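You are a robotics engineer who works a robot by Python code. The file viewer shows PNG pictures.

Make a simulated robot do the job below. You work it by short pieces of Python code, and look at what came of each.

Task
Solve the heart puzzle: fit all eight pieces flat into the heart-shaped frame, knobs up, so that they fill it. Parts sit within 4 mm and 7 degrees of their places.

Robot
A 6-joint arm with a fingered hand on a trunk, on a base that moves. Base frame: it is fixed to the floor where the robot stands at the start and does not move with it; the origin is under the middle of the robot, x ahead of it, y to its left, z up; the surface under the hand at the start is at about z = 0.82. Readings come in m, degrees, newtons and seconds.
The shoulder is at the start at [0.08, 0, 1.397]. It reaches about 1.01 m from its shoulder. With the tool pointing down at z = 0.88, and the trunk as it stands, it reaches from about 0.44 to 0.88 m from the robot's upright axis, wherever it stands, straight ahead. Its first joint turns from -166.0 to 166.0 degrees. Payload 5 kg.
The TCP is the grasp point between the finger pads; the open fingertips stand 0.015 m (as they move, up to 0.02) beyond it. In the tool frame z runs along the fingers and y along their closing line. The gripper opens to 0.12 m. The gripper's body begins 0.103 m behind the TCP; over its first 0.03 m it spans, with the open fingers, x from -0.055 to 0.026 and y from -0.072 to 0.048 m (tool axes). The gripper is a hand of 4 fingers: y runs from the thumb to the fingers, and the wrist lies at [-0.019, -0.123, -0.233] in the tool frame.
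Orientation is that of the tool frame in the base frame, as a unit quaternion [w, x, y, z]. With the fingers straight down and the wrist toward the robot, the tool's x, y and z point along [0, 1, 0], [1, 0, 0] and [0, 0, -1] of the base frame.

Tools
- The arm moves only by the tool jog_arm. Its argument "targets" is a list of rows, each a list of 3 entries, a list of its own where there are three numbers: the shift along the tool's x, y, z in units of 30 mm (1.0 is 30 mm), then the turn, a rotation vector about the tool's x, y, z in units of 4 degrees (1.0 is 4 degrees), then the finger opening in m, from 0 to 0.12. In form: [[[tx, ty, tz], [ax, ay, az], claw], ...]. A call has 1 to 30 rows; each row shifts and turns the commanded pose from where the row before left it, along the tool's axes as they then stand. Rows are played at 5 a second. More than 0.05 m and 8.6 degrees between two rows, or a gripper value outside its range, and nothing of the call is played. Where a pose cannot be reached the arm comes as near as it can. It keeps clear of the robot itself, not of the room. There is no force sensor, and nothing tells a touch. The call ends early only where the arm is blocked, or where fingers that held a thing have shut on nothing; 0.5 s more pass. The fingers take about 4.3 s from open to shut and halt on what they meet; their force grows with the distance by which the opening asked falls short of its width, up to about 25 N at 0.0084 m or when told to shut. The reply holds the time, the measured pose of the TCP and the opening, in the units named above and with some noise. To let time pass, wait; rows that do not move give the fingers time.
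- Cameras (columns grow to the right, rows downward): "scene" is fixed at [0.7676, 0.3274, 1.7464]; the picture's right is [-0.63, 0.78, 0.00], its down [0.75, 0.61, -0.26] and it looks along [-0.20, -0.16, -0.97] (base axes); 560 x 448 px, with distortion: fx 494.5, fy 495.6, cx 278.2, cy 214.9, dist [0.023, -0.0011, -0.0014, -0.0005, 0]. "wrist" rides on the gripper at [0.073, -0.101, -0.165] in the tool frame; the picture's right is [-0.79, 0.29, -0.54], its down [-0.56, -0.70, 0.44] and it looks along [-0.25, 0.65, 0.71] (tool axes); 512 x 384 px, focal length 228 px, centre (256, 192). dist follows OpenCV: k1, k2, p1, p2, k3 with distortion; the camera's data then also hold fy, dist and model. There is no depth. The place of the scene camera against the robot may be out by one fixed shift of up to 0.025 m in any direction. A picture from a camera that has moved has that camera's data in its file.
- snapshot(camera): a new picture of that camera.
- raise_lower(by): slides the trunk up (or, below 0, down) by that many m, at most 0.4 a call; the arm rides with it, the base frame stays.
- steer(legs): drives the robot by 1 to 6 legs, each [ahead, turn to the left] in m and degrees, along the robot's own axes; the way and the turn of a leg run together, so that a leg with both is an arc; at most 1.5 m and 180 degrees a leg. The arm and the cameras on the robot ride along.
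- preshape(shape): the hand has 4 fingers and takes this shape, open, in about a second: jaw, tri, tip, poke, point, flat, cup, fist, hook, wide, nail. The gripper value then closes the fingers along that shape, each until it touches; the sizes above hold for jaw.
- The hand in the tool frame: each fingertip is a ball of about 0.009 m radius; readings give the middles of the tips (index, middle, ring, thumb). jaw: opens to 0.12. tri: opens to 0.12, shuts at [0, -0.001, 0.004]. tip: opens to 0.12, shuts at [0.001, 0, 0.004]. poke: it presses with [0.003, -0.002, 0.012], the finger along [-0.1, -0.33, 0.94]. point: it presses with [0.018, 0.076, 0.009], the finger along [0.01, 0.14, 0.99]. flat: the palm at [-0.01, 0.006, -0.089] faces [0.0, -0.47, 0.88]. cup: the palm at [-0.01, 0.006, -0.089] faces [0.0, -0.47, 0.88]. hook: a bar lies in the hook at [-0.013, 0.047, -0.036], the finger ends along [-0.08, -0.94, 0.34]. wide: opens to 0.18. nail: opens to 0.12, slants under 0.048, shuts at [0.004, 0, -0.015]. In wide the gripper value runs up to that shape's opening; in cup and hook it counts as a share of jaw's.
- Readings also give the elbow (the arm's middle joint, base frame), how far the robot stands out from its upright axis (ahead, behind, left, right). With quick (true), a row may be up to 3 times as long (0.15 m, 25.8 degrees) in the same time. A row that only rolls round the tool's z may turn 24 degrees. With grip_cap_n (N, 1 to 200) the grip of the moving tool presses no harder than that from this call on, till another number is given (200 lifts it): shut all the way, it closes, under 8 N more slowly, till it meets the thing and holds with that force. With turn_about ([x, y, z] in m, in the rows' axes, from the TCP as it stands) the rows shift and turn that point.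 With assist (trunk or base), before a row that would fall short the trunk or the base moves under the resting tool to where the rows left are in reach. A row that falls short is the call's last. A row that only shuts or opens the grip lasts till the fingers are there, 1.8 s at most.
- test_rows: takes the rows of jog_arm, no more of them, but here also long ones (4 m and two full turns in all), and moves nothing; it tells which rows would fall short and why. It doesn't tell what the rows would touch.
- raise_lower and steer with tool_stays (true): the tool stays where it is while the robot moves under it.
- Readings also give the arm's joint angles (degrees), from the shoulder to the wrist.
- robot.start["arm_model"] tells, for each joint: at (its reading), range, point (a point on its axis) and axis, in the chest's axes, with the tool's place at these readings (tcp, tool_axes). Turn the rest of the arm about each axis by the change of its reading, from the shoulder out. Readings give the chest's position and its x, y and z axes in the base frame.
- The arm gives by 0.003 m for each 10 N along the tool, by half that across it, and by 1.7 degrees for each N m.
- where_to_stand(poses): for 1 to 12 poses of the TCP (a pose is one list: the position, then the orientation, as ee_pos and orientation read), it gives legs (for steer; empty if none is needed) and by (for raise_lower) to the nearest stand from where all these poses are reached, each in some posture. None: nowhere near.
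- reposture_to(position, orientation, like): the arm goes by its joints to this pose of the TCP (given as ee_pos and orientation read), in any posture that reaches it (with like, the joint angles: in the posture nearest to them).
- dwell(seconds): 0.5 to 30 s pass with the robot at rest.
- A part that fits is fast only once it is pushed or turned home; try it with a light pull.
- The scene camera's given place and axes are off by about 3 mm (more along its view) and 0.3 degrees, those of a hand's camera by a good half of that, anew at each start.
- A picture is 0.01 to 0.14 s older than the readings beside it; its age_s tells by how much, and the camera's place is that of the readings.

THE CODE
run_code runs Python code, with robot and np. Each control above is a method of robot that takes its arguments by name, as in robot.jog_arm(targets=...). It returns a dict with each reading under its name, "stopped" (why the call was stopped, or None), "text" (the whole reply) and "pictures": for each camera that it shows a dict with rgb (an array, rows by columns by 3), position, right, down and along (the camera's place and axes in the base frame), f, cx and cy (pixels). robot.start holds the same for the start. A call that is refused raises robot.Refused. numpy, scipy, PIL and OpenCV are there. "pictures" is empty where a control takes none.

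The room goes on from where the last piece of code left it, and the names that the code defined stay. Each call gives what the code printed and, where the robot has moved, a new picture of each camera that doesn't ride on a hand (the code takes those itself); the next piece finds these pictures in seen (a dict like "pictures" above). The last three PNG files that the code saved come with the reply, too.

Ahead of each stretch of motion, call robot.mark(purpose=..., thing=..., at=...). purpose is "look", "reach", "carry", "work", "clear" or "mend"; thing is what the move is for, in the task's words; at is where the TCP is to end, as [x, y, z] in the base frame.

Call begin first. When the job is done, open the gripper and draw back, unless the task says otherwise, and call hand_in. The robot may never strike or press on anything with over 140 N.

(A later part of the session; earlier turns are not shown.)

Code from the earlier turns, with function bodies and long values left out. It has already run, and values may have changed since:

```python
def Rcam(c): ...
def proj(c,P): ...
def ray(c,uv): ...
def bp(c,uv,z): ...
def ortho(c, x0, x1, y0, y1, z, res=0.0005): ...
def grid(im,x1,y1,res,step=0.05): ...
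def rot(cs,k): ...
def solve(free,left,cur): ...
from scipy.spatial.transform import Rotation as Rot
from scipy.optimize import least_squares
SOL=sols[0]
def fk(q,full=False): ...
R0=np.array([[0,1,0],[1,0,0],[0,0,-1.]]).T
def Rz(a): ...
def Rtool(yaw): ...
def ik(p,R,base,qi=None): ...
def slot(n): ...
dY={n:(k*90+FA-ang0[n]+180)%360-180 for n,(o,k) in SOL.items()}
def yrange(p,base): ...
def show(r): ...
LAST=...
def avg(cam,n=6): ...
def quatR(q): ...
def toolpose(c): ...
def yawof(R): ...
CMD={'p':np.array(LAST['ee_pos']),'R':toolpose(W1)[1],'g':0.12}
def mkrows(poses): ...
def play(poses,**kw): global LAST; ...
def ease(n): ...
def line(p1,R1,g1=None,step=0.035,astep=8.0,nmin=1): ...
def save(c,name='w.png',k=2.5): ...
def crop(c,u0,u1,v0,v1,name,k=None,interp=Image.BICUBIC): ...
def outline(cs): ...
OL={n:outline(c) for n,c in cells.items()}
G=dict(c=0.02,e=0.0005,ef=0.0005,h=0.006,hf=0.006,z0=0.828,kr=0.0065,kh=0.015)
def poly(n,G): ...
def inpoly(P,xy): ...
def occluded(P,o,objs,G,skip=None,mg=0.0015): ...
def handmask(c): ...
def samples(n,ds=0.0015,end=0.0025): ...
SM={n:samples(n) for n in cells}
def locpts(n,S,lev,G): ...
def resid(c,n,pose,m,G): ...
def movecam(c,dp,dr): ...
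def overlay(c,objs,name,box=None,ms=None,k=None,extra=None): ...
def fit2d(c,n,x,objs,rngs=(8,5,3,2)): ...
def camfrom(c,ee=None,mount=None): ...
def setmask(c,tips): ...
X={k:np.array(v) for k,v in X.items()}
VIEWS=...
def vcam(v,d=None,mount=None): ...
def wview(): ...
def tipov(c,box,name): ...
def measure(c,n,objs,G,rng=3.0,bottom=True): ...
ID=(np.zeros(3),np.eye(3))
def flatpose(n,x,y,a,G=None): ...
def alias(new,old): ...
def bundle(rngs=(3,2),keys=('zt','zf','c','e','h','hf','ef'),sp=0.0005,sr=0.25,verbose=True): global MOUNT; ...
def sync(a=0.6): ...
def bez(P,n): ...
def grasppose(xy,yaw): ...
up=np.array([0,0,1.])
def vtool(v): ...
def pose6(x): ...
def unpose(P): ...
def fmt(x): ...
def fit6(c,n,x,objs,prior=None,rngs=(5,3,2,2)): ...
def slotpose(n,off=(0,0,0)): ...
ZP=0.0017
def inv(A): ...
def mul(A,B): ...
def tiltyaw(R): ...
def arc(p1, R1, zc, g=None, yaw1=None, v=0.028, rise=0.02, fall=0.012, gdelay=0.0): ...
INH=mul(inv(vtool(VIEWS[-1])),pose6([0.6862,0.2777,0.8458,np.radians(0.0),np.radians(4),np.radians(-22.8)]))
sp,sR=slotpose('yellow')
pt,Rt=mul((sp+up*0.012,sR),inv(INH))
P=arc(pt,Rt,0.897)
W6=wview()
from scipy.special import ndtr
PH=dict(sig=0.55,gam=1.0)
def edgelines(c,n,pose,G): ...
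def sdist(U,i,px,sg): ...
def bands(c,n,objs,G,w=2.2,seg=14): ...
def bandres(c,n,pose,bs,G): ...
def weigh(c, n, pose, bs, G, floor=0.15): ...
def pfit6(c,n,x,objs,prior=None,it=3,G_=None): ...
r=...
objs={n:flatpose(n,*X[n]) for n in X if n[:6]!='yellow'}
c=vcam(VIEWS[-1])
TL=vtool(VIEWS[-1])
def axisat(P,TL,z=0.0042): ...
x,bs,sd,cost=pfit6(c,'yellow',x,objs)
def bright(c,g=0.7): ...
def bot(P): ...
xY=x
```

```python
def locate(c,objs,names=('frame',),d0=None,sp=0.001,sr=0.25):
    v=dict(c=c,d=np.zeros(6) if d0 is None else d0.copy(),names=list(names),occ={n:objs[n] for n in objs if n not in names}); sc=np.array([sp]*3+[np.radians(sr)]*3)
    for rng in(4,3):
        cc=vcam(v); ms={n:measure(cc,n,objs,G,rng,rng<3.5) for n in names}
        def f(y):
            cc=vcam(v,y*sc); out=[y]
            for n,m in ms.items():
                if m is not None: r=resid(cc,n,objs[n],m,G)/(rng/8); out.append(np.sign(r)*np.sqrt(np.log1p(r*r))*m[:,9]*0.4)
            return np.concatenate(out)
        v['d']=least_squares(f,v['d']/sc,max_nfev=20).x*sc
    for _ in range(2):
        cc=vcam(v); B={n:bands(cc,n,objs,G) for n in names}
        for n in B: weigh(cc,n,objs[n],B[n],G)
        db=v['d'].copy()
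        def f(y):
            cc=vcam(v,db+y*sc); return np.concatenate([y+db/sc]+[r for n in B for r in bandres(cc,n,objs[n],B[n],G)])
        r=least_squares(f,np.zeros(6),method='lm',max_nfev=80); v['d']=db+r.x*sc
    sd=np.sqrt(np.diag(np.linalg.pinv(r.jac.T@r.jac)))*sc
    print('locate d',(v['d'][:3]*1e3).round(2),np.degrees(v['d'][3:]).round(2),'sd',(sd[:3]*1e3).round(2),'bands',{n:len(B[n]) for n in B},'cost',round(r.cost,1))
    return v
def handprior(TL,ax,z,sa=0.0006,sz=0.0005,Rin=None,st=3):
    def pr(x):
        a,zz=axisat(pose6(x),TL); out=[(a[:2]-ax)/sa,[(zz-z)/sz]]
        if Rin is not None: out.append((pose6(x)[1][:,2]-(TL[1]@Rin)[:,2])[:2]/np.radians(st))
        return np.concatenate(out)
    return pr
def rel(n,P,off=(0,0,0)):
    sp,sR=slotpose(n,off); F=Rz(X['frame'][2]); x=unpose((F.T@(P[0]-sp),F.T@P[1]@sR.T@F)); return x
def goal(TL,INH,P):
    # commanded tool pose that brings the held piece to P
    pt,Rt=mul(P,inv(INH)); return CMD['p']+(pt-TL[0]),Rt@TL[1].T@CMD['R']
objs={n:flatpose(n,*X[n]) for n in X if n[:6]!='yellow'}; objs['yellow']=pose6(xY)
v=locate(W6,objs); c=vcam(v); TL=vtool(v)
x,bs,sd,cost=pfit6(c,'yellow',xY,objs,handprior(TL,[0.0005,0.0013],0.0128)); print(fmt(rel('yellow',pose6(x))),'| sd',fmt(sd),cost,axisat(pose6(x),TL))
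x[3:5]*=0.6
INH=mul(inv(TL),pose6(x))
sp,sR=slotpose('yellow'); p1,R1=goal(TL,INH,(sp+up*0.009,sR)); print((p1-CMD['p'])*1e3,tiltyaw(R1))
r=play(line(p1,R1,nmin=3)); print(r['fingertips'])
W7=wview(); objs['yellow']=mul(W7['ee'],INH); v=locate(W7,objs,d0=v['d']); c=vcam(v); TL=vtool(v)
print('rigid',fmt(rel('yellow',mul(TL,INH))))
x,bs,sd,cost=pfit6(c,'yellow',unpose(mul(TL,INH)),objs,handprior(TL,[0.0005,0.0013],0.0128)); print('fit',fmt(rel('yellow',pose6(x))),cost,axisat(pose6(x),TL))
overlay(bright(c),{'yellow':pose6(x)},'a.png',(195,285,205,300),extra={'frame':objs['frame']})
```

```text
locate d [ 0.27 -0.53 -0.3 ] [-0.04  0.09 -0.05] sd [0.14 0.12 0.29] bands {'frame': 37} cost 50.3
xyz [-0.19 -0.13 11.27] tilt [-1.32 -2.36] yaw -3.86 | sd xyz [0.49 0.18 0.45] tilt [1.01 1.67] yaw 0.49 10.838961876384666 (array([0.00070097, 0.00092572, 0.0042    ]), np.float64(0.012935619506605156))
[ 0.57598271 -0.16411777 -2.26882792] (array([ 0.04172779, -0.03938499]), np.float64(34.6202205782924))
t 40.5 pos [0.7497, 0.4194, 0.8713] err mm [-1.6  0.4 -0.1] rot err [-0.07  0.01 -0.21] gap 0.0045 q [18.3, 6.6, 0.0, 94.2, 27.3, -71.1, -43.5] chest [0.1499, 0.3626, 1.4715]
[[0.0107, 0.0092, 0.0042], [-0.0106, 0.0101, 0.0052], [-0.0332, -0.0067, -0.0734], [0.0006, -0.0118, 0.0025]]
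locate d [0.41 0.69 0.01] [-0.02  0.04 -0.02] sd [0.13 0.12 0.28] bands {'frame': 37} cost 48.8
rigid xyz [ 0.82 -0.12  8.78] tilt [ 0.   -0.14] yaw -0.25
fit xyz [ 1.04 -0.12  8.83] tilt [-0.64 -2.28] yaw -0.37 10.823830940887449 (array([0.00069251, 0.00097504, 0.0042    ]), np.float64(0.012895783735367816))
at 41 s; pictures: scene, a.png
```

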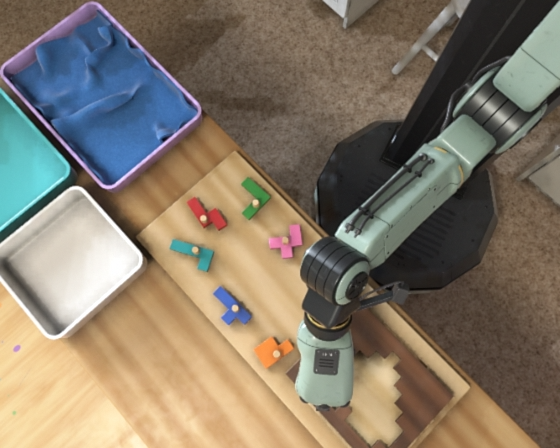

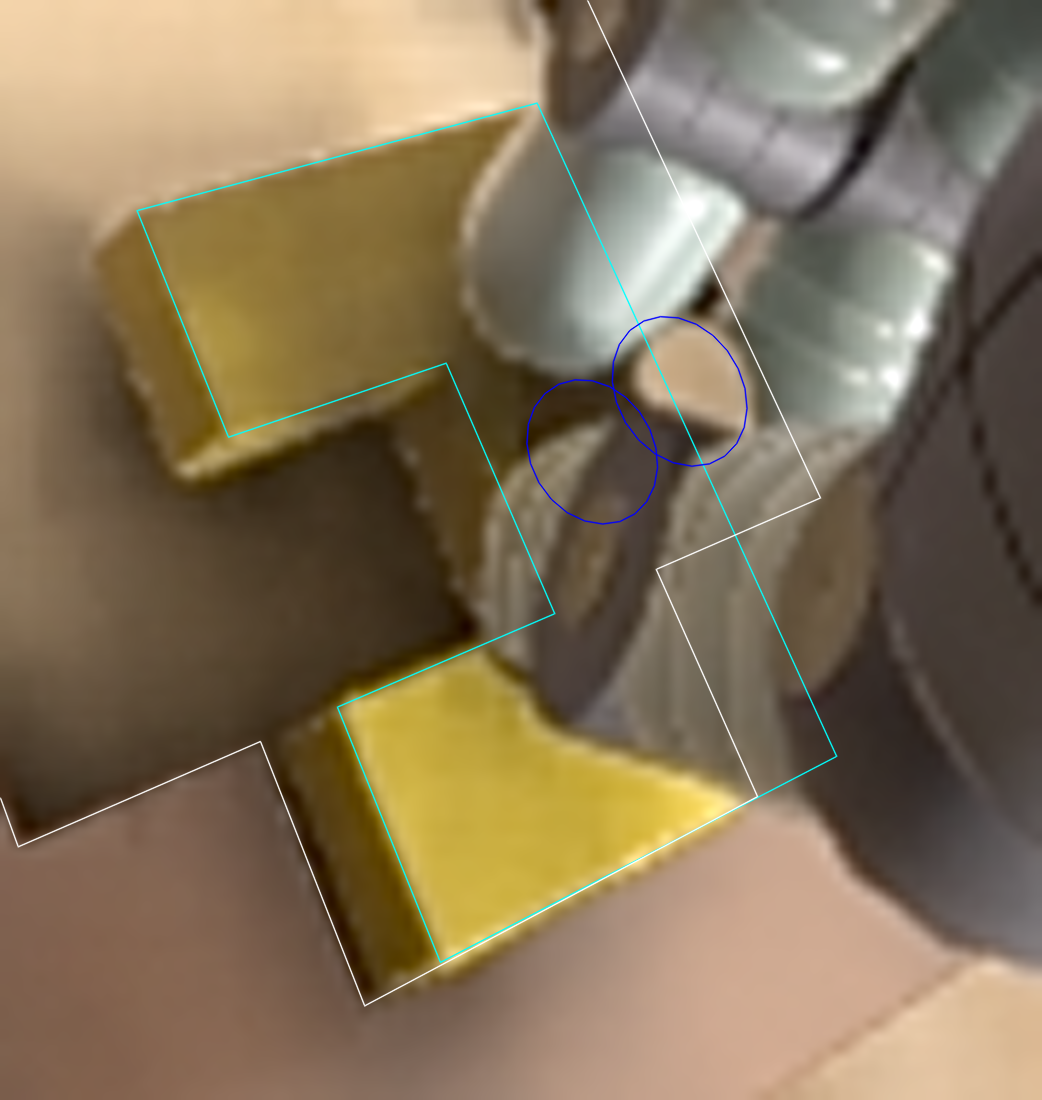

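```python
def FV(dx,dy,dz=0): return Rz(X['frame'][2])@np.array([dx,dy,dz])*1e-3
def steps(lst,g=None,**kw):
    # cumulative offsets (mm, frame axes) and yaw (deg) from the present command
    p,R=CMD['p'].copy(),CMD['R']; return play([(p+FV(*s[:3]),Rz(s[3] if len(s)>3 else 0)@R,CMD['g'] if g is None else g) for s in lst],**kw)
def check(n,ax=[0.0005,0.0013],z=0.0128,names=('frame',),box=(195,285,205,300),sz=0.0007):
    global v,c,TL,x,WL,WP
    WP=WL; WL=wview(); objs[n]=mul(WL['ee'],INH); v=locate(WL,objs,names); c=vcam(v); TL=vtool(v)
    print('rigid',fmt(rel(n,mul(TL,INH))),' true-cmd',((TL[0]-CMD['p'])*1e3).round(2),np.degrees(Rot.from_matrix(TL[1]@CMD['R'].T).as_rotvec()).round(2))
    pr=handprior(TL,ax,z,sz=sz,Rin=INH[1],st=4)
    x,m,sc,sd=fit6(c,n,unpose(mul(TL,INH)),objs,pr,rngs=(3,2))
    x,bs,sd,cost=pfit6(c,n,x,objs,pr); print('fit  ',fmt(rel(n,pose6(x))),'cost',round(cost,1),len(bs),'axis',(axisat(pose6(x),TL)[0][:2]*1e3).round(2),round(axisat(pose6(x),TL)[1]*1e3,2),'| sd',fmt(sd))
    overlay(bright(c),{n:pose6(x)},'a.png',box,extra={k:objs[k] for k in objs if k!=n})
    d=dict(WL); d['rgb']=128+1.5*(WL['rgb']-WP['rgb']); crop(d,*box,'b.png',k=7)
WL=W7
r=steps([(-0.55,0.7,-0.4,0.3),(-0.55,0.7,-2,0.3),(-0.55,0.7,-4.5,0.3)]); print(r['fingertips'])
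check('yellow')
```

```text
t 41.5 pos [0.7506, 0.4197, 0.8669] err mm [-0.2 -0.1  0. ] rot err [-0.13  0.15  0.05] gap 0.0045 q [18.4, 6.7, 0.0, 93.4, 27.7, -70.7, -44.4] chest [0.1498, 0.3626, 1.4715]
[[0.0107, 0.0092, 0.0042], [-0.0106, 0.0101, 0.0052], [-0.0332, -0.0067, -0.0734], [0.0006, -0.0118, 0.0025]]
locate d [-0.57  0.67  0.36] [ 0.06  0.01 -0.07] sd [0.13 0.12 0.27] bands {'frame': 37} cost 49.0
rigid xyz [0.67 0.15 4.73] tilt [-0.   -0.02] yaw 0.27  true-cmd [-0.77  0.59  0.39] [-0.08  0.17 -0.01]
fit   xyz [ 0.25 -0.04  4.67] tilt [1.09 0.25] yaw 0.24 cost 11.8 8 axis [0.54 0.47] 12.97 | sd xyz [0.51 0.17 0.58] tilt [1.11 1.8 ] yaw 0.54
at 42 s; pictures: scene, a.png, b.png
```

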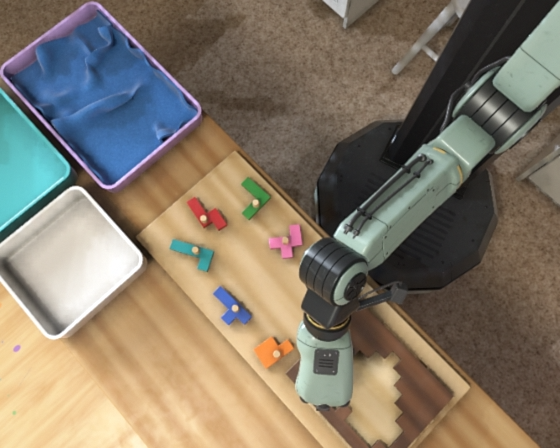

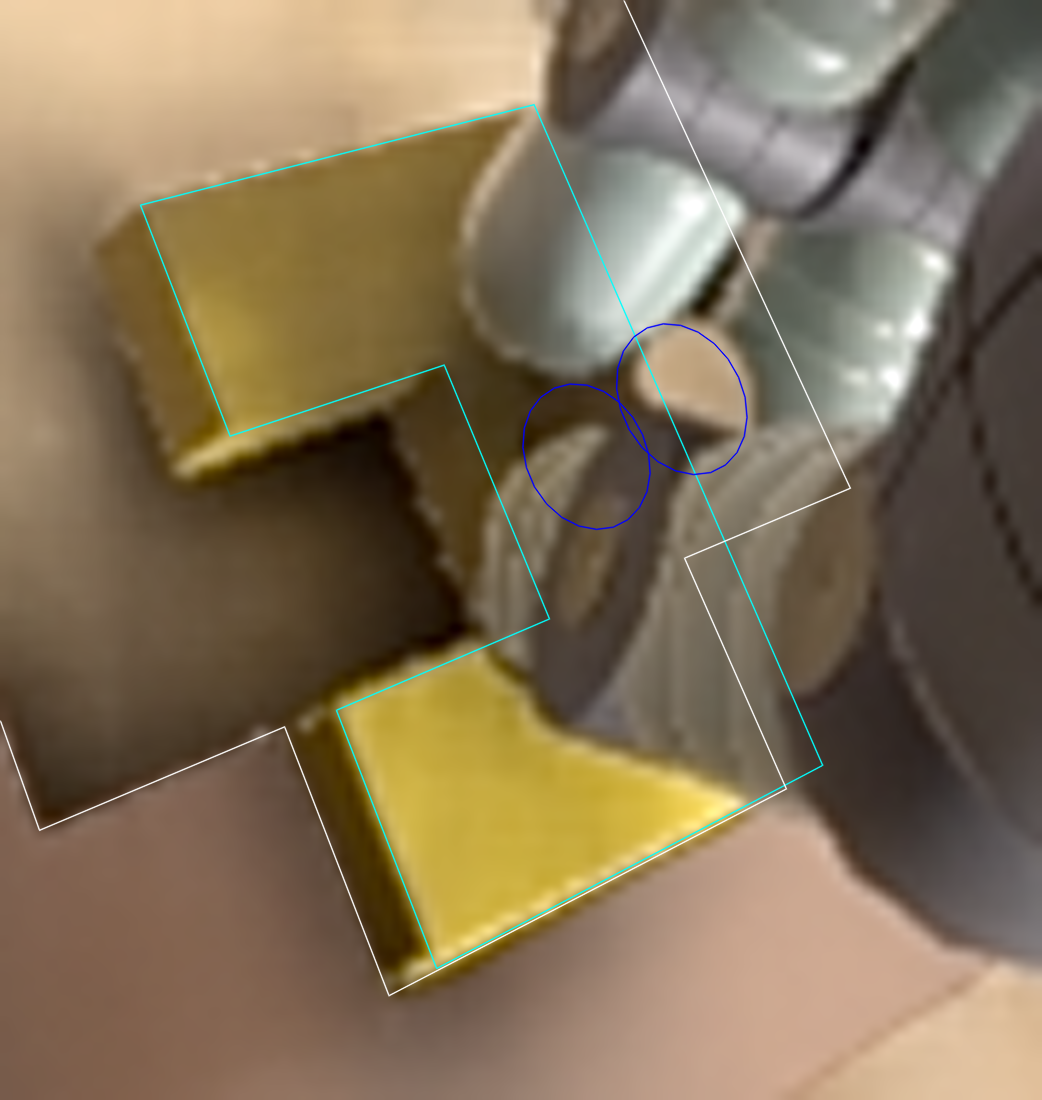

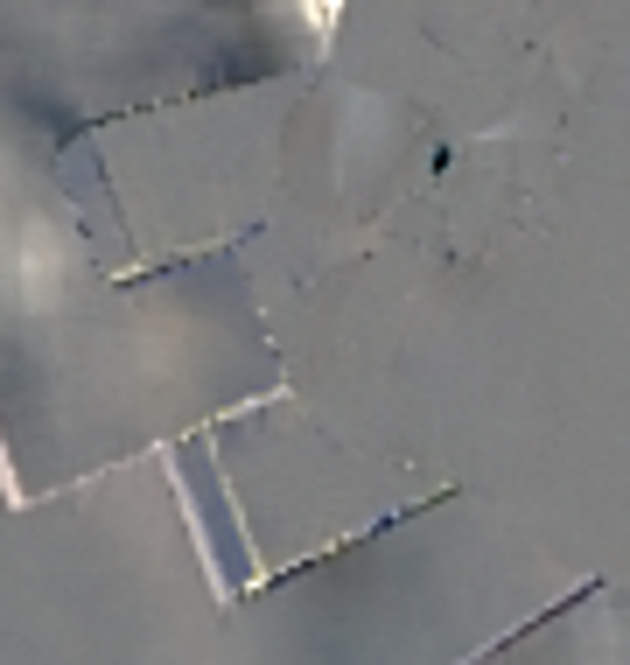

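```python
r=steps([(-0.1,0,-2.5,-0.1),(-0.15,-0.1,-4.2,-0.2),(-0.15,-0.1,-5.1,-0.2)]); print(r['fingertips'])
check('yellow'); import shutil; shutil.copy('a.png','c.png'); WB=WL; vB=v; xB=x
robot.mark(purpose='clear',thing='yellow piece',at=(CMD['p']+up*0.03).tolist())
r=play([(CMD['p'],CMD['R'],0.016)]); print(r['fingertips'])
check('yellow')
```

```text
t 42.2 pos [0.7509, 0.4205, 0.863] err mm [0.3 0.8 1.2] rot err [-0.08  0.    0.1 ] gap 0.0046 q [18.4, 6.6, 0.0, 92.8, 27.8, -70.1, -44.7] chest [0.1495, 0.3627, 1.4715]
[[0.0107, 0.0092, 0.0042], [-0.0107, 0.0095, 0.0037], [-0.0332, -0.0067, -0.0734], [0.0006, -0.0118, 0.0025]]
locate d [-1.18  0.26  0.19] [0.   0.12 0.08] sd [0.13 0.12 0.27] bands {'frame': 38} cost 53.1
rigid xyz [0.32 0.5  0.66] tilt [ 0.   -0.07] yaw 0.26  true-cmd [-0.92  1.07  1.43] [-0.08  0.12  0.18]
fit   xyz [0.42 0.42 0.5 ] tilt [-1.17 -1.48] yaw -0.18 cost 11.4 8 axis [0.71 0.97] 13.1 | sd xyz [0.54 0.16 0.59] tilt [0.95 1.91] yaw 0.46
t 43.6 pos [0.7509, 0.4208, 0.863] err mm [0.3 1.1 1.2] rot err [-0.18  0.06  0.1 ] gap 0.0176 q [18.3, 6.7, 0.0, 92.7, 27.8, -70.1, -44.6] chest [0.1493, 0.3628, 1.4715]
[[0.0109, 0.0156, 0.0046], [-0.011, 0.0157, 0.0044], [-0.0332, -0.0067, -0.0734], [-0.0002, -0.0188, 0.0029]]
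locate d [-1.06  0.22  0.1 ] [0.09 0.06 0.09] sd [0.12 0.1  0.27] bands {'frame': 38} cost 52.2
rigid xyz [0.41 0.76 0.57] tilt [-0.01 -0.07] yaw 0.26  true-cmd [-0.8   1.32  1.34] [-0.1   0.12  0.18]
fit   xyz [ 0.11  0.18 -0.11] tilt [-1.13 -1.39] yaw 0.33 cost 13.3 8 axis [0.6  0.34] 13.58 | sd xyz [0.47 0.17 0.54] tilt [0.95 1.42] yaw 0.46
at 44 s; pictures: scene, c.png, a.png, b.png
```

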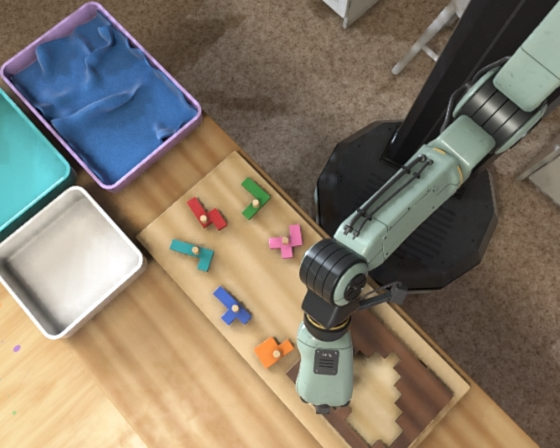

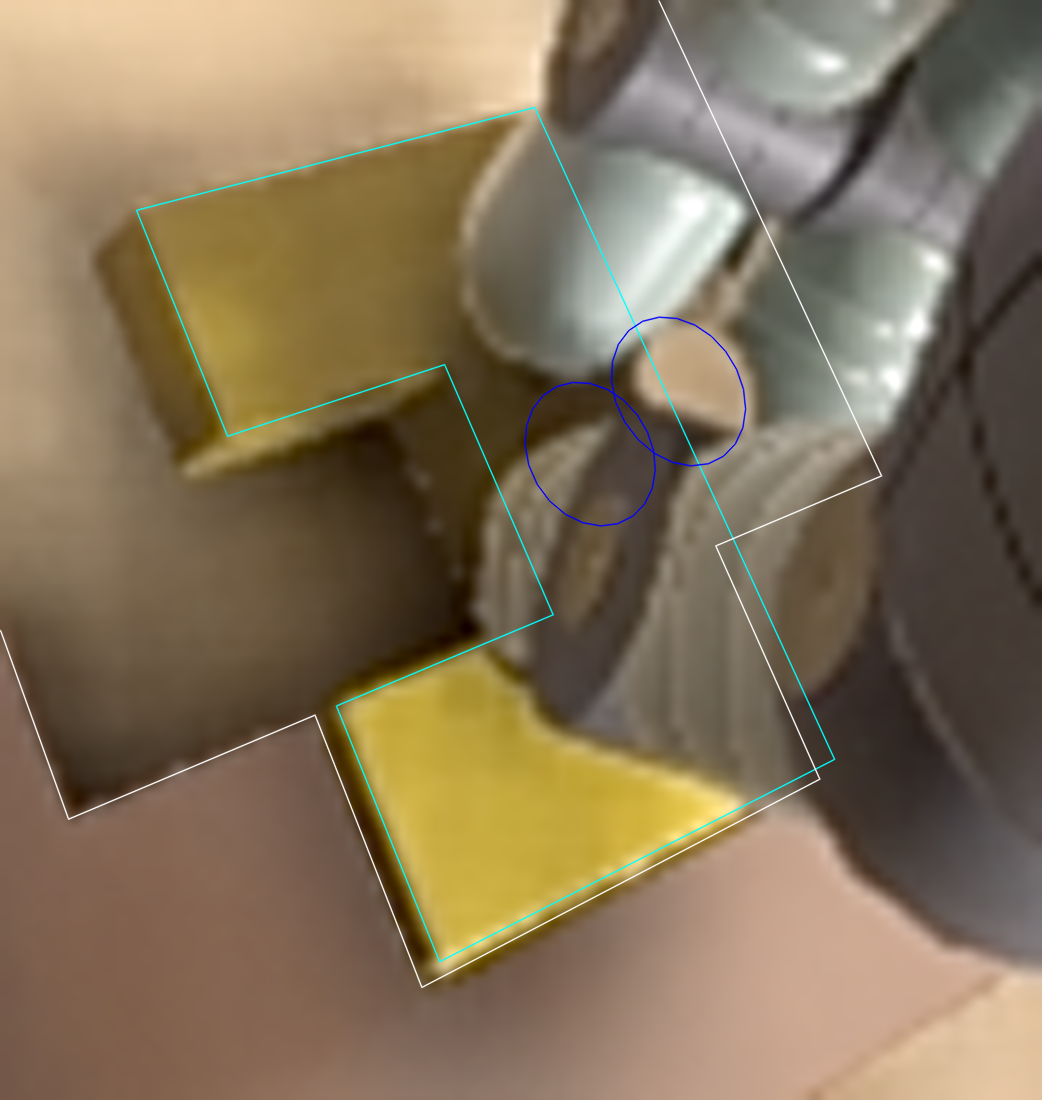

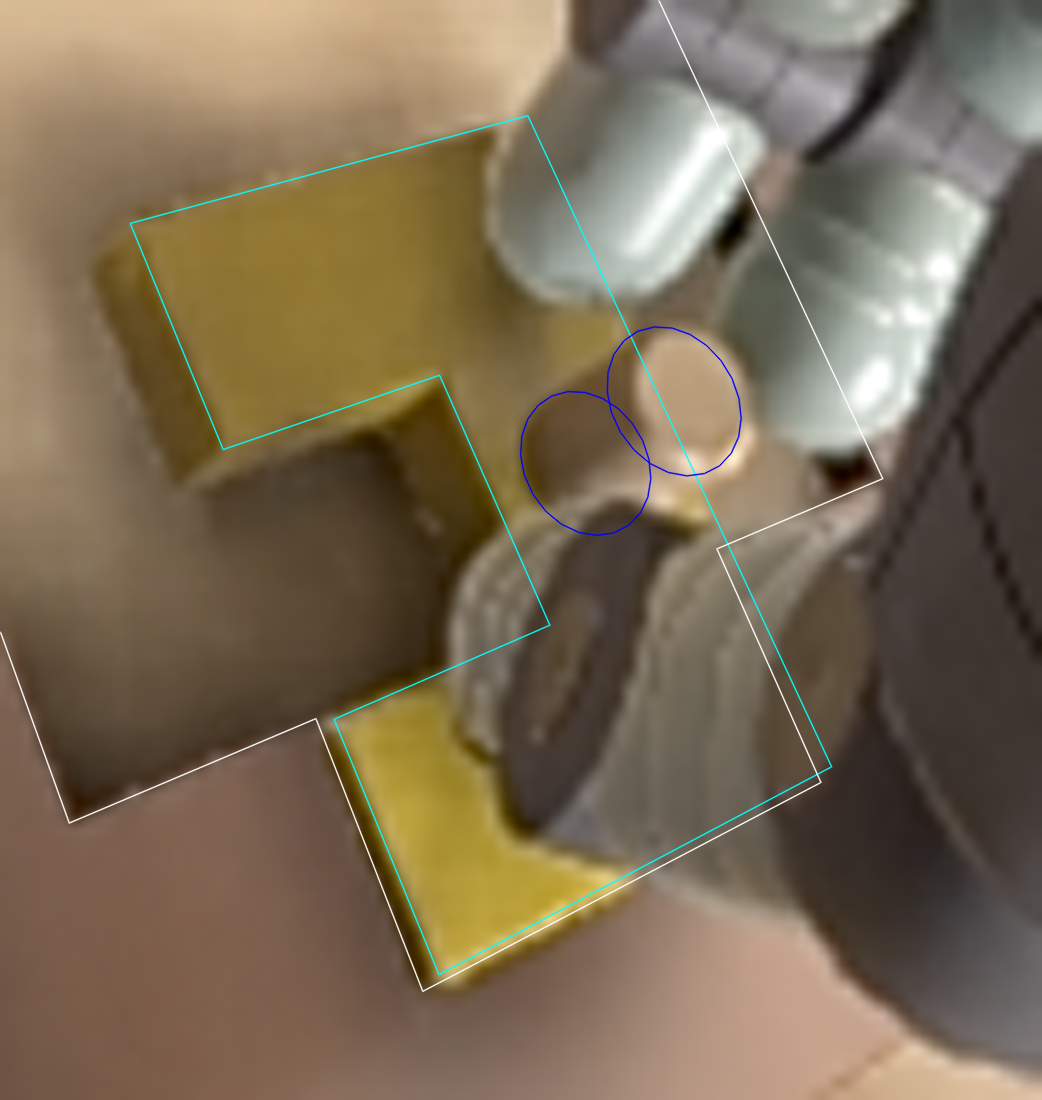

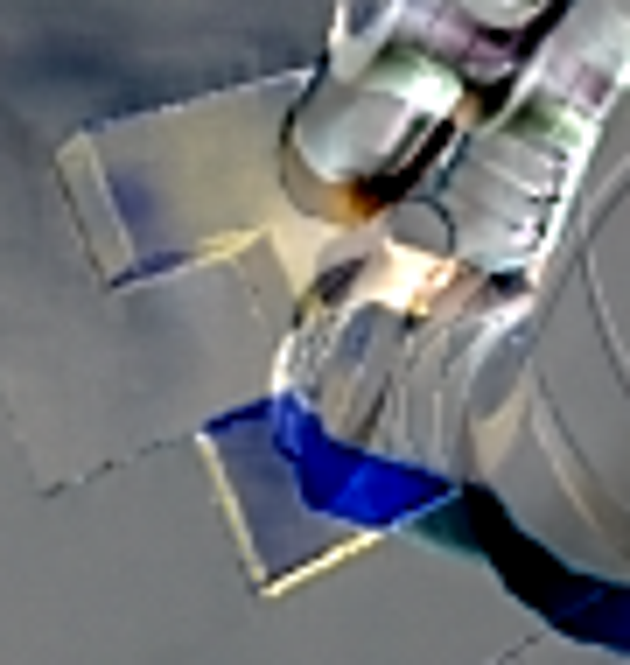

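```python
PL={'yellow':slotpose('yellow')}
ct=camfrom(W6,ID); HM=W6['mask']
for n in SOL:
    if n=='yellow': continue
    sp,sR=slotpose(n); a=np.degrees(np.arctan2(sR[1,0],sR[0,0])); dY[n]=(a-X[n][2]+180)%360-180; out=[]
    for yaw in range(-105,136,15):
        TLx=(sp+up*0.0135-Rtool(yaw)[:,1]*0.0012,Rtool(yaw)); cc=camfrom(W6,TLx); S=SM[n]; x0=unpose((sp,sR))
        P=lambda x:proj(cc,locpts(n,S,np.zeros(len(S)),G)@pose6(x)[1].T+x[:3])
        u=P(x0); vis=~HM[u[:,1].round().astype(int),u[:,0].round().astype(int)]
        g=dict(G); tt=proj(cc,(locpts(n,S,np.zeros(len(S)),G)+np.c_[-S[:,3],S[:,2],0*S[:,0]]*1e-3)@sR.T+sp)-u; tt/=np.linalg.norm(tt,axis=1)[:,None]; nn=np.c_[tt[:,1],-tt[:,0]]
        pr=handprior(TLx,[0,0.0012],0.0135,Rin=Rtool(yaw).T@sR,st=3)
        Jm=np.array([np.r_[((P(x0+1e-5*e)-u)*nn).sum(1)[vis]/0.8,pr(x0+1e-5*e)-pr(x0)]/1e-5 for e in np.eye(6)]).T
        Cv=np.linalg.inv(Jm.T@Jm); Cn=lambda x:(np.c_[poly(n,G),np.full(len(poly(n,G)),-0.008)]@pose6(x)[1].T+x[:3])
        D=np.array([(Cn(x0+1e-5*e)-Cn(x0))/1e-5 for e in np.eye(6)]); V=np.einsum('ivk,ij,jvk->vk',D,Cv,D)
        out.append('%d:%.2f/%.1f'%(yaw,1e3*np.sqrt(V[:,:2].max()),1e3*np.sqrt(V[:,2].max())))
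    print(n,round(dY[n]),' '.join(out))
```

```text
purple 167 -105:0.97/1.5 -90:0.90/1.6 -75:0.84/1.4 -60:1.04/1.4 -45:1.20/1.4 -30:1.20/1.5 -15:0.95/1.3 0:0.71/1.0 15:0.95/1.4 30:1.23/1.5 45:1.12/1.4 60:1.13/1.4 75:1.03/1.4 90:1.06/1.5 105:1.29/1.7 120:1.07/1.4 135:0.83/1.1
red 99 -105:1.39/2.2 -90:1.25/2.1 -75:1.13/1.6 -60:0.93/1.3 -45:0.97/1.3 -30:1.12/1.5 -15:2.36/2.7 0:1.90/2.4 15:1.70/2.5 30:1.58/2.4 45:1.40/2.2 60:1.38/2.0 75:1.24/1.7 90:1.17/1.7 105:0.70/1.0 120:0.64/0.9 135:0.58/0.8
pink 127 -105:0.69/1.2 -90:0.74/1.2 -75:0.91/1.3 -60:1.30/2.0 -45:1.30/1.9 -30:1.37/1.9 -15:1.17/1.7 0:1.08/1.7 15:1.04/1.7 30:0.95/1.7 45:0.76/1.3 60:1.07/1.4 75:1.20/1.5 90:0.76/1.0 105:0.78/1.1 120:0.79/1.2 135:0.71/1.1
blue -93 -105:1.99/2.4 -90:2.00/2.3 -75:0.93/1.2 -60:1.03/1.5 -45:1.18/1.7 -30:1.19/1.8 -15:1.32/2.1 0:1.24/1.9 15:1.08/1.7 30:0.94/1.6 45:1.01/1.8 60:1.10/2.0 75:0.91/1.7 90:0.75/1.2 105:0.73/0.9 120:0.74/0.8 135:0.62/0.8
teal 60 -105:1.04/2.2 -90:0.91/1.6 -75:0.68/1.0 -60:0.69/0.9 -45:0.69/0.9 -30:0.63/0.9 -15:1.26/1.8 0:1.40/1.7 15:1.76/1.6 30:1.49/1.5 45:1.18/1.5 60:1.01/1.8 75:0.98/2.0 90:1.03/1.9 105:0.92/1.5 120:1.02/1.6 135:1.17/1.7
green -94 -105:1.31/2.9 -90:0.72/1.3 -75:0.68/1.0 -60:0.76/1.1 -45:1.14/1.9 -30:1.18/2.2 -15:0.89/1.9 0:0.78/1.7 15:0.67/1.4 30:0.85/1.5 45:0.98/1.6 60:0.91/1.4 75:0.62/1.0 90:0.48/0.8 105:0.57/0.9 120:0.67/1.1 135:0.76/1.2
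orange -171 -105:0.93/1.5 -90:0.74/1.0 -75:0.80/1.0 -60:0.80/1.1 -45:0.77/1.0 -30:0.84/1.3 -15:0.91/1.3 0:0.82/1.3 15:0.69/1.2 30:0.98/1.4 45:1.00/1.3 60:0.94/1.3 75:0.81/1.3 90:0.81/1.3 105:1.04/1.7 120:1.24/1.6 135:1.19/1.8
at 44 s; pictures: none, as the robot has not moved
```

```python
AXH=np.array([0.0006,0.0011]); PRE=-3.0; GZ=0.0137
def Rgrasp(yaw): return Rtool(yaw)@Rot.from_rotvec([np.radians(PRE),0,0]).as_matrix()
def grasppose(xy,yaw):
    R=Rgrasp(yaw); return np.array([xy[0],xy[1],G['zt']+GZ-0.0042])-R@np.r_[AXH,0.0042],R
def vsync(a=0.5):
    CMD['p']=CMD['p']+a*(TL[0]-CMD['p']); CMD['R']=Rot.from_rotvec(a*Rot.from_matrix(TL[1]@CMD['R'].T).as_rotvec()).as_matrix()@CMD['R']
def world():
    o={n:flatpose(n,*X[n]) for n in list(SOL)+['frame'] if n not in PL}; o.update(PL); return o
def tested(P):
    if len(P)>30: P=P[1::2]+P[-1:]
    t=robot.test_rows(targets=mkrows(P)); print('test:',t['text'][:400]); return t
def lookpick(n):
    global v,c,TL,WL,objs,XP
    WL=wview(); objs=world(); v=locate(WL,objs,[k for k in objs if k!=n and k not in PL],sp=0.0007); c=vcam(v); TL=vtool(v)
    XP,m,e=fit2d(c,n,X[n],objs,(4,3,2)); print(n,'seen at',XP.round(4),'model',X[n].round(4),len(m),round(e,2),'true-cmd',((TL[0]-CMD['p'])*1e3).round(2))
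    objs[n]=flatpose(n,*XP); a,z=axisat(objs[n],TL); print('knob axis in tool',(a[:2]*1e3).round(2),round(z*1e3,2))
    overlay(c,objs,'w.png',k=2.2); overlay(bright(c),{n:objs[n]},'a.png',(180,310,190,320))
def reach(n,yaw,zc=0.895):
    vsync(); pg,Rg=grasppose(X[n],yaw)
    P=arc(pg+up*0.022,Rg,zc,g=0.024,yaw1=yaw,fall=0.003,gdelay=0.02); tested(P)
    robot.mark(purpose='reach',thing=n+' piece',at=pg.tolist())
    play(P); lookpick(n)
VIEWS.append(dict(c=WL,names=['frame','orange'],d=v['d'].copy(),occ={'yellow':PL['yellow']}))
reach('green',30)
```

```text
test: every row is in reach
fingertips at the last pose, as now bent (base frame): [[0.602, 0.151, 0.876], [0.613, 0.132, 0.877], [0.601, 0.1, 0.953], [0.577, 0.124, 0.876]]
t 47.5 pos [0.5932, 0.1338, 0.8804] err mm [-0.6 -1.1 -0.6] rot err [-0.14 -0.31  0.09] gap 0.0242 q [63.0, 5.5, 0.0, 97.2, 39.8, -94.4, -75.8] chest [0.1496, 0.3627, 1.4715]
locate d [0.68 0.61 1.04] [-0.01  0.01 -0.05] sd [0.25 0.17 0.33] bands {'purple': 10, 'red': 0, 'pink': 11, 'blue': 5, 'teal': 0, 'orange': 6, 'frame': 25} cost 81.2
green seen at [ 0.5951  0.1352 -3.8551] model [ 0.5947  0.1361 -3.254 ] 85 0.07 true-cmd [ 0.04 -0.53  0.42]
knob axis in tool [0.14 1.23] 36.08
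at 47 s; pictures: scene, w.png, a.png
```

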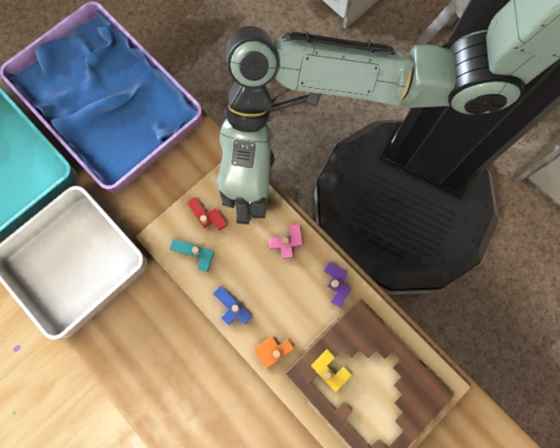

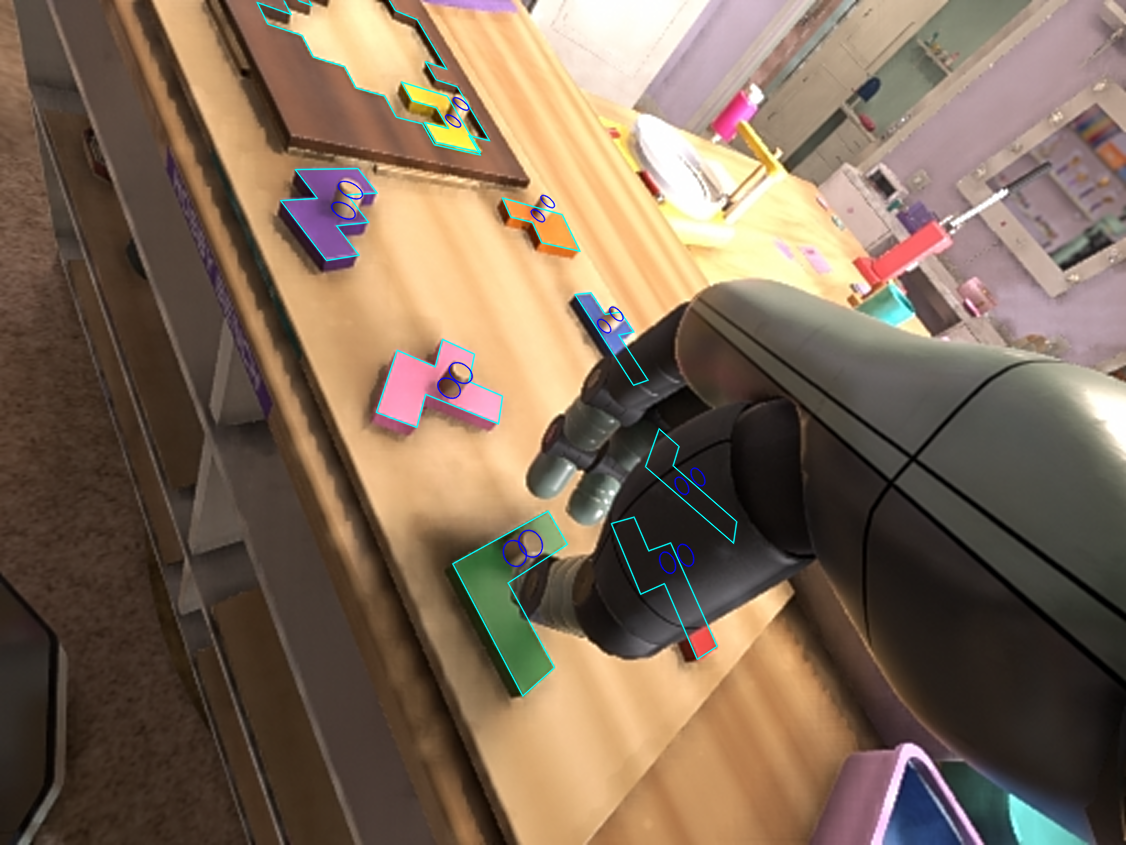

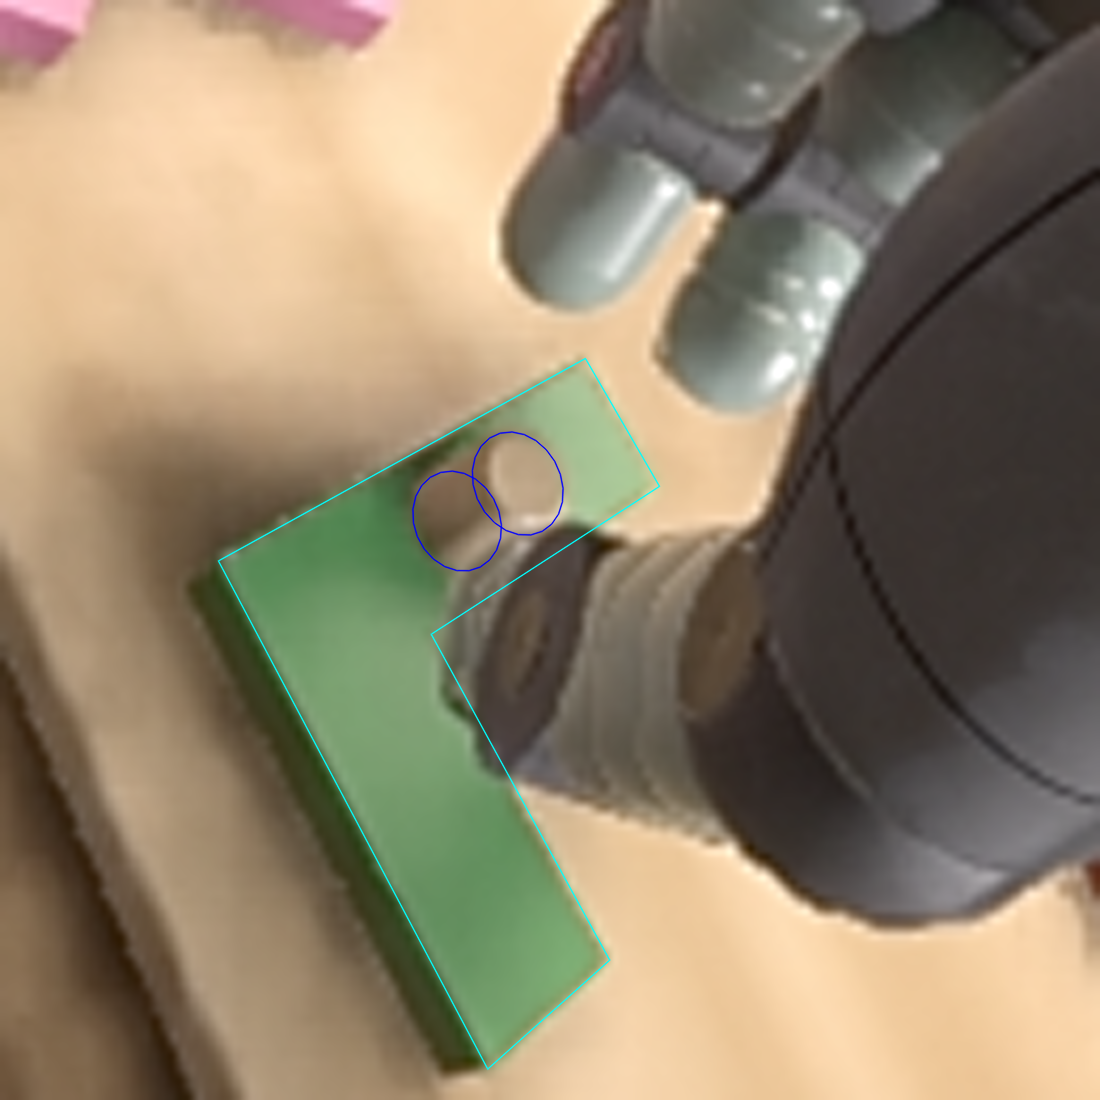

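```python
def descend(n,yaw):
    pg,Rg=grasppose(XP,yaw); p1=CMD['p']+(pg-TL[0]); p0=CMD['p'].copy(); d=p1-p0
    play([(p0+d*[a,a,b],CMD['R'],g) for a,b,g in((0.7,0.25,0.024),(1,0.6,0.018),(1,0.87,0.018),(1,1,0.018))]); lookpick(n)
def grip(n,cap=3):
    global v,c,TL,WL,WP,x,INH,ZH,WG
    a,z=axisat(objs[n],TL); dd=np.r_[a[:2]-AXH,0]
    assert np.linalg.norm(dd)<0.003
    P=[(CMD['p']+CMD['R']@dd,CMD['R'],0.0)]*2 if abs(dd[0])>0.0006 or abs(dd[1])>0.0012 else [(CMD['p'],CMD['R'],0.0)]
    r=play(P,grip_cap_n=cap); print(r['fingertips'])
    WP=WL; WL=wview(); WG=WL; v=locate(WL,objs,[k for k in objs if k!=n and k not in PL],d0=v['d'],sp=0.0007); c=vcam(v); TL=vtool(v)
    seat(n)
def seat(n):
    global x,INH,ZH
    x0=unpose(objs[n]); z=axisat(objs[n],TL)[1]; hp=handprior(TL,AXH,z,sz=0.003); Cn=np.c_[poly(n,G),np.zeros(len(OL[n][0]))]
    pr=lambda x:np.r_[hp(x),((Cn@pose6(x)[1].T+x[:3])[:,2].min()-G['zt'])/0.0003,x[3:5]/np.radians(3)]
    best=max((fit6(c,n,x0+[0,0,0,0,0,np.radians(a)],objs,pr,rngs=(4,3,2)) for a in(-10,-5,0,5,10)),key=lambda t:t[2])
    x,bs,sd,cost=pfit6(c,n,best[0],objs,pr); print('edge fit',fmt(best[0]-x0)); print('moved by',fmt(x-x0),'cost',round(cost,1),len(bs),'axis',(axisat(pose6(x),TL)[0][:2]*1e3).round(2),round(axisat(pose6(x),TL)[1]*1e3,2),'| sd',fmt(sd))
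    INH=mul(inv(TL),pose6(x)); ZH=INH[0][2]
    overlay(bright(c),{n:pose6(x)},'b.png',(180,310,190,320),extra={n:objs[n]})
VIEWS.append(dict(c=WL,names=['frame','orange','purple','pink','blue','green'],d=v['d'].copy(),occ=dict(PL)))
descend('green',30); grip('green')
```

```text
t 48.8 pos [0.5944, 0.1317, 0.8587] err mm [ 0.2 -2.9  0.1] rot err [-0.18 -0.15  0.09] gap 0.0179 q [63.0, 5.3, 0.0, 93.7, 39.6, -91.6, -78.2] chest [0.1495, 0.3627, 1.4715]
locate d [-0.39  1.8   0.91] [-0.06 -0.1  -0.09] sd [0.27 0.18 0.33] bands {'purple': 10, 'red': 0, 'pink': 11, 'blue': 4, 'teal': 0, 'orange': 6, 'frame': 16} cost 69.4
green seen at [ 0.5951  0.135  -3.836 ] model [ 0.5947  0.1361 -3.254 ] 66 0.08 true-cmd [-0.2 -1.1  1. ]
knob axis in tool [0.75 1.43] 14.29
t 50.2 pos [0.5944, 0.1318, 0.8586] err mm [ 0.2 -2.8 -0. ] rot err [-0.18 -0.15  0.09] gap 0.0021 q [63.0, 5.3, 0.0, 93.7, 39.6, -91.6, -78.2] chest [0.1496, 0.3627, 1.4714]
[[0.0108, 0.0091, 0.0051], [-0.0109, 0.0101, 0.0046], [-0.0328, -0.0084, -0.0697], [0.0005, -0.0126, 0.0039]]
locate d [-0.42  1.85  0.92] [-0.07 -0.08 -0.09] sd [0.27 0.18 0.33] bands {'purple': 10, 'red': 0, 'pink': 11, 'blue': 5, 'teal': 0, 'orange': 6, 'frame': 17} cost 73.2
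edge fit xyz [-0.99 -0.25  0.35] tilt [-0.25  0.75] yaw -1.34
moved by xyz [-1.05 -0.24  0.38] tilt [-0.09  0.84] yaw -1.32 cost 9.8 9 axis [0.87 0.48] 13.76 | sd xyz [0.42 0.25 0.4 ] tilt [0.95 0.73] yaw 0.68
at 50 s; pictures: scene, w.png, a.png, b.png
```

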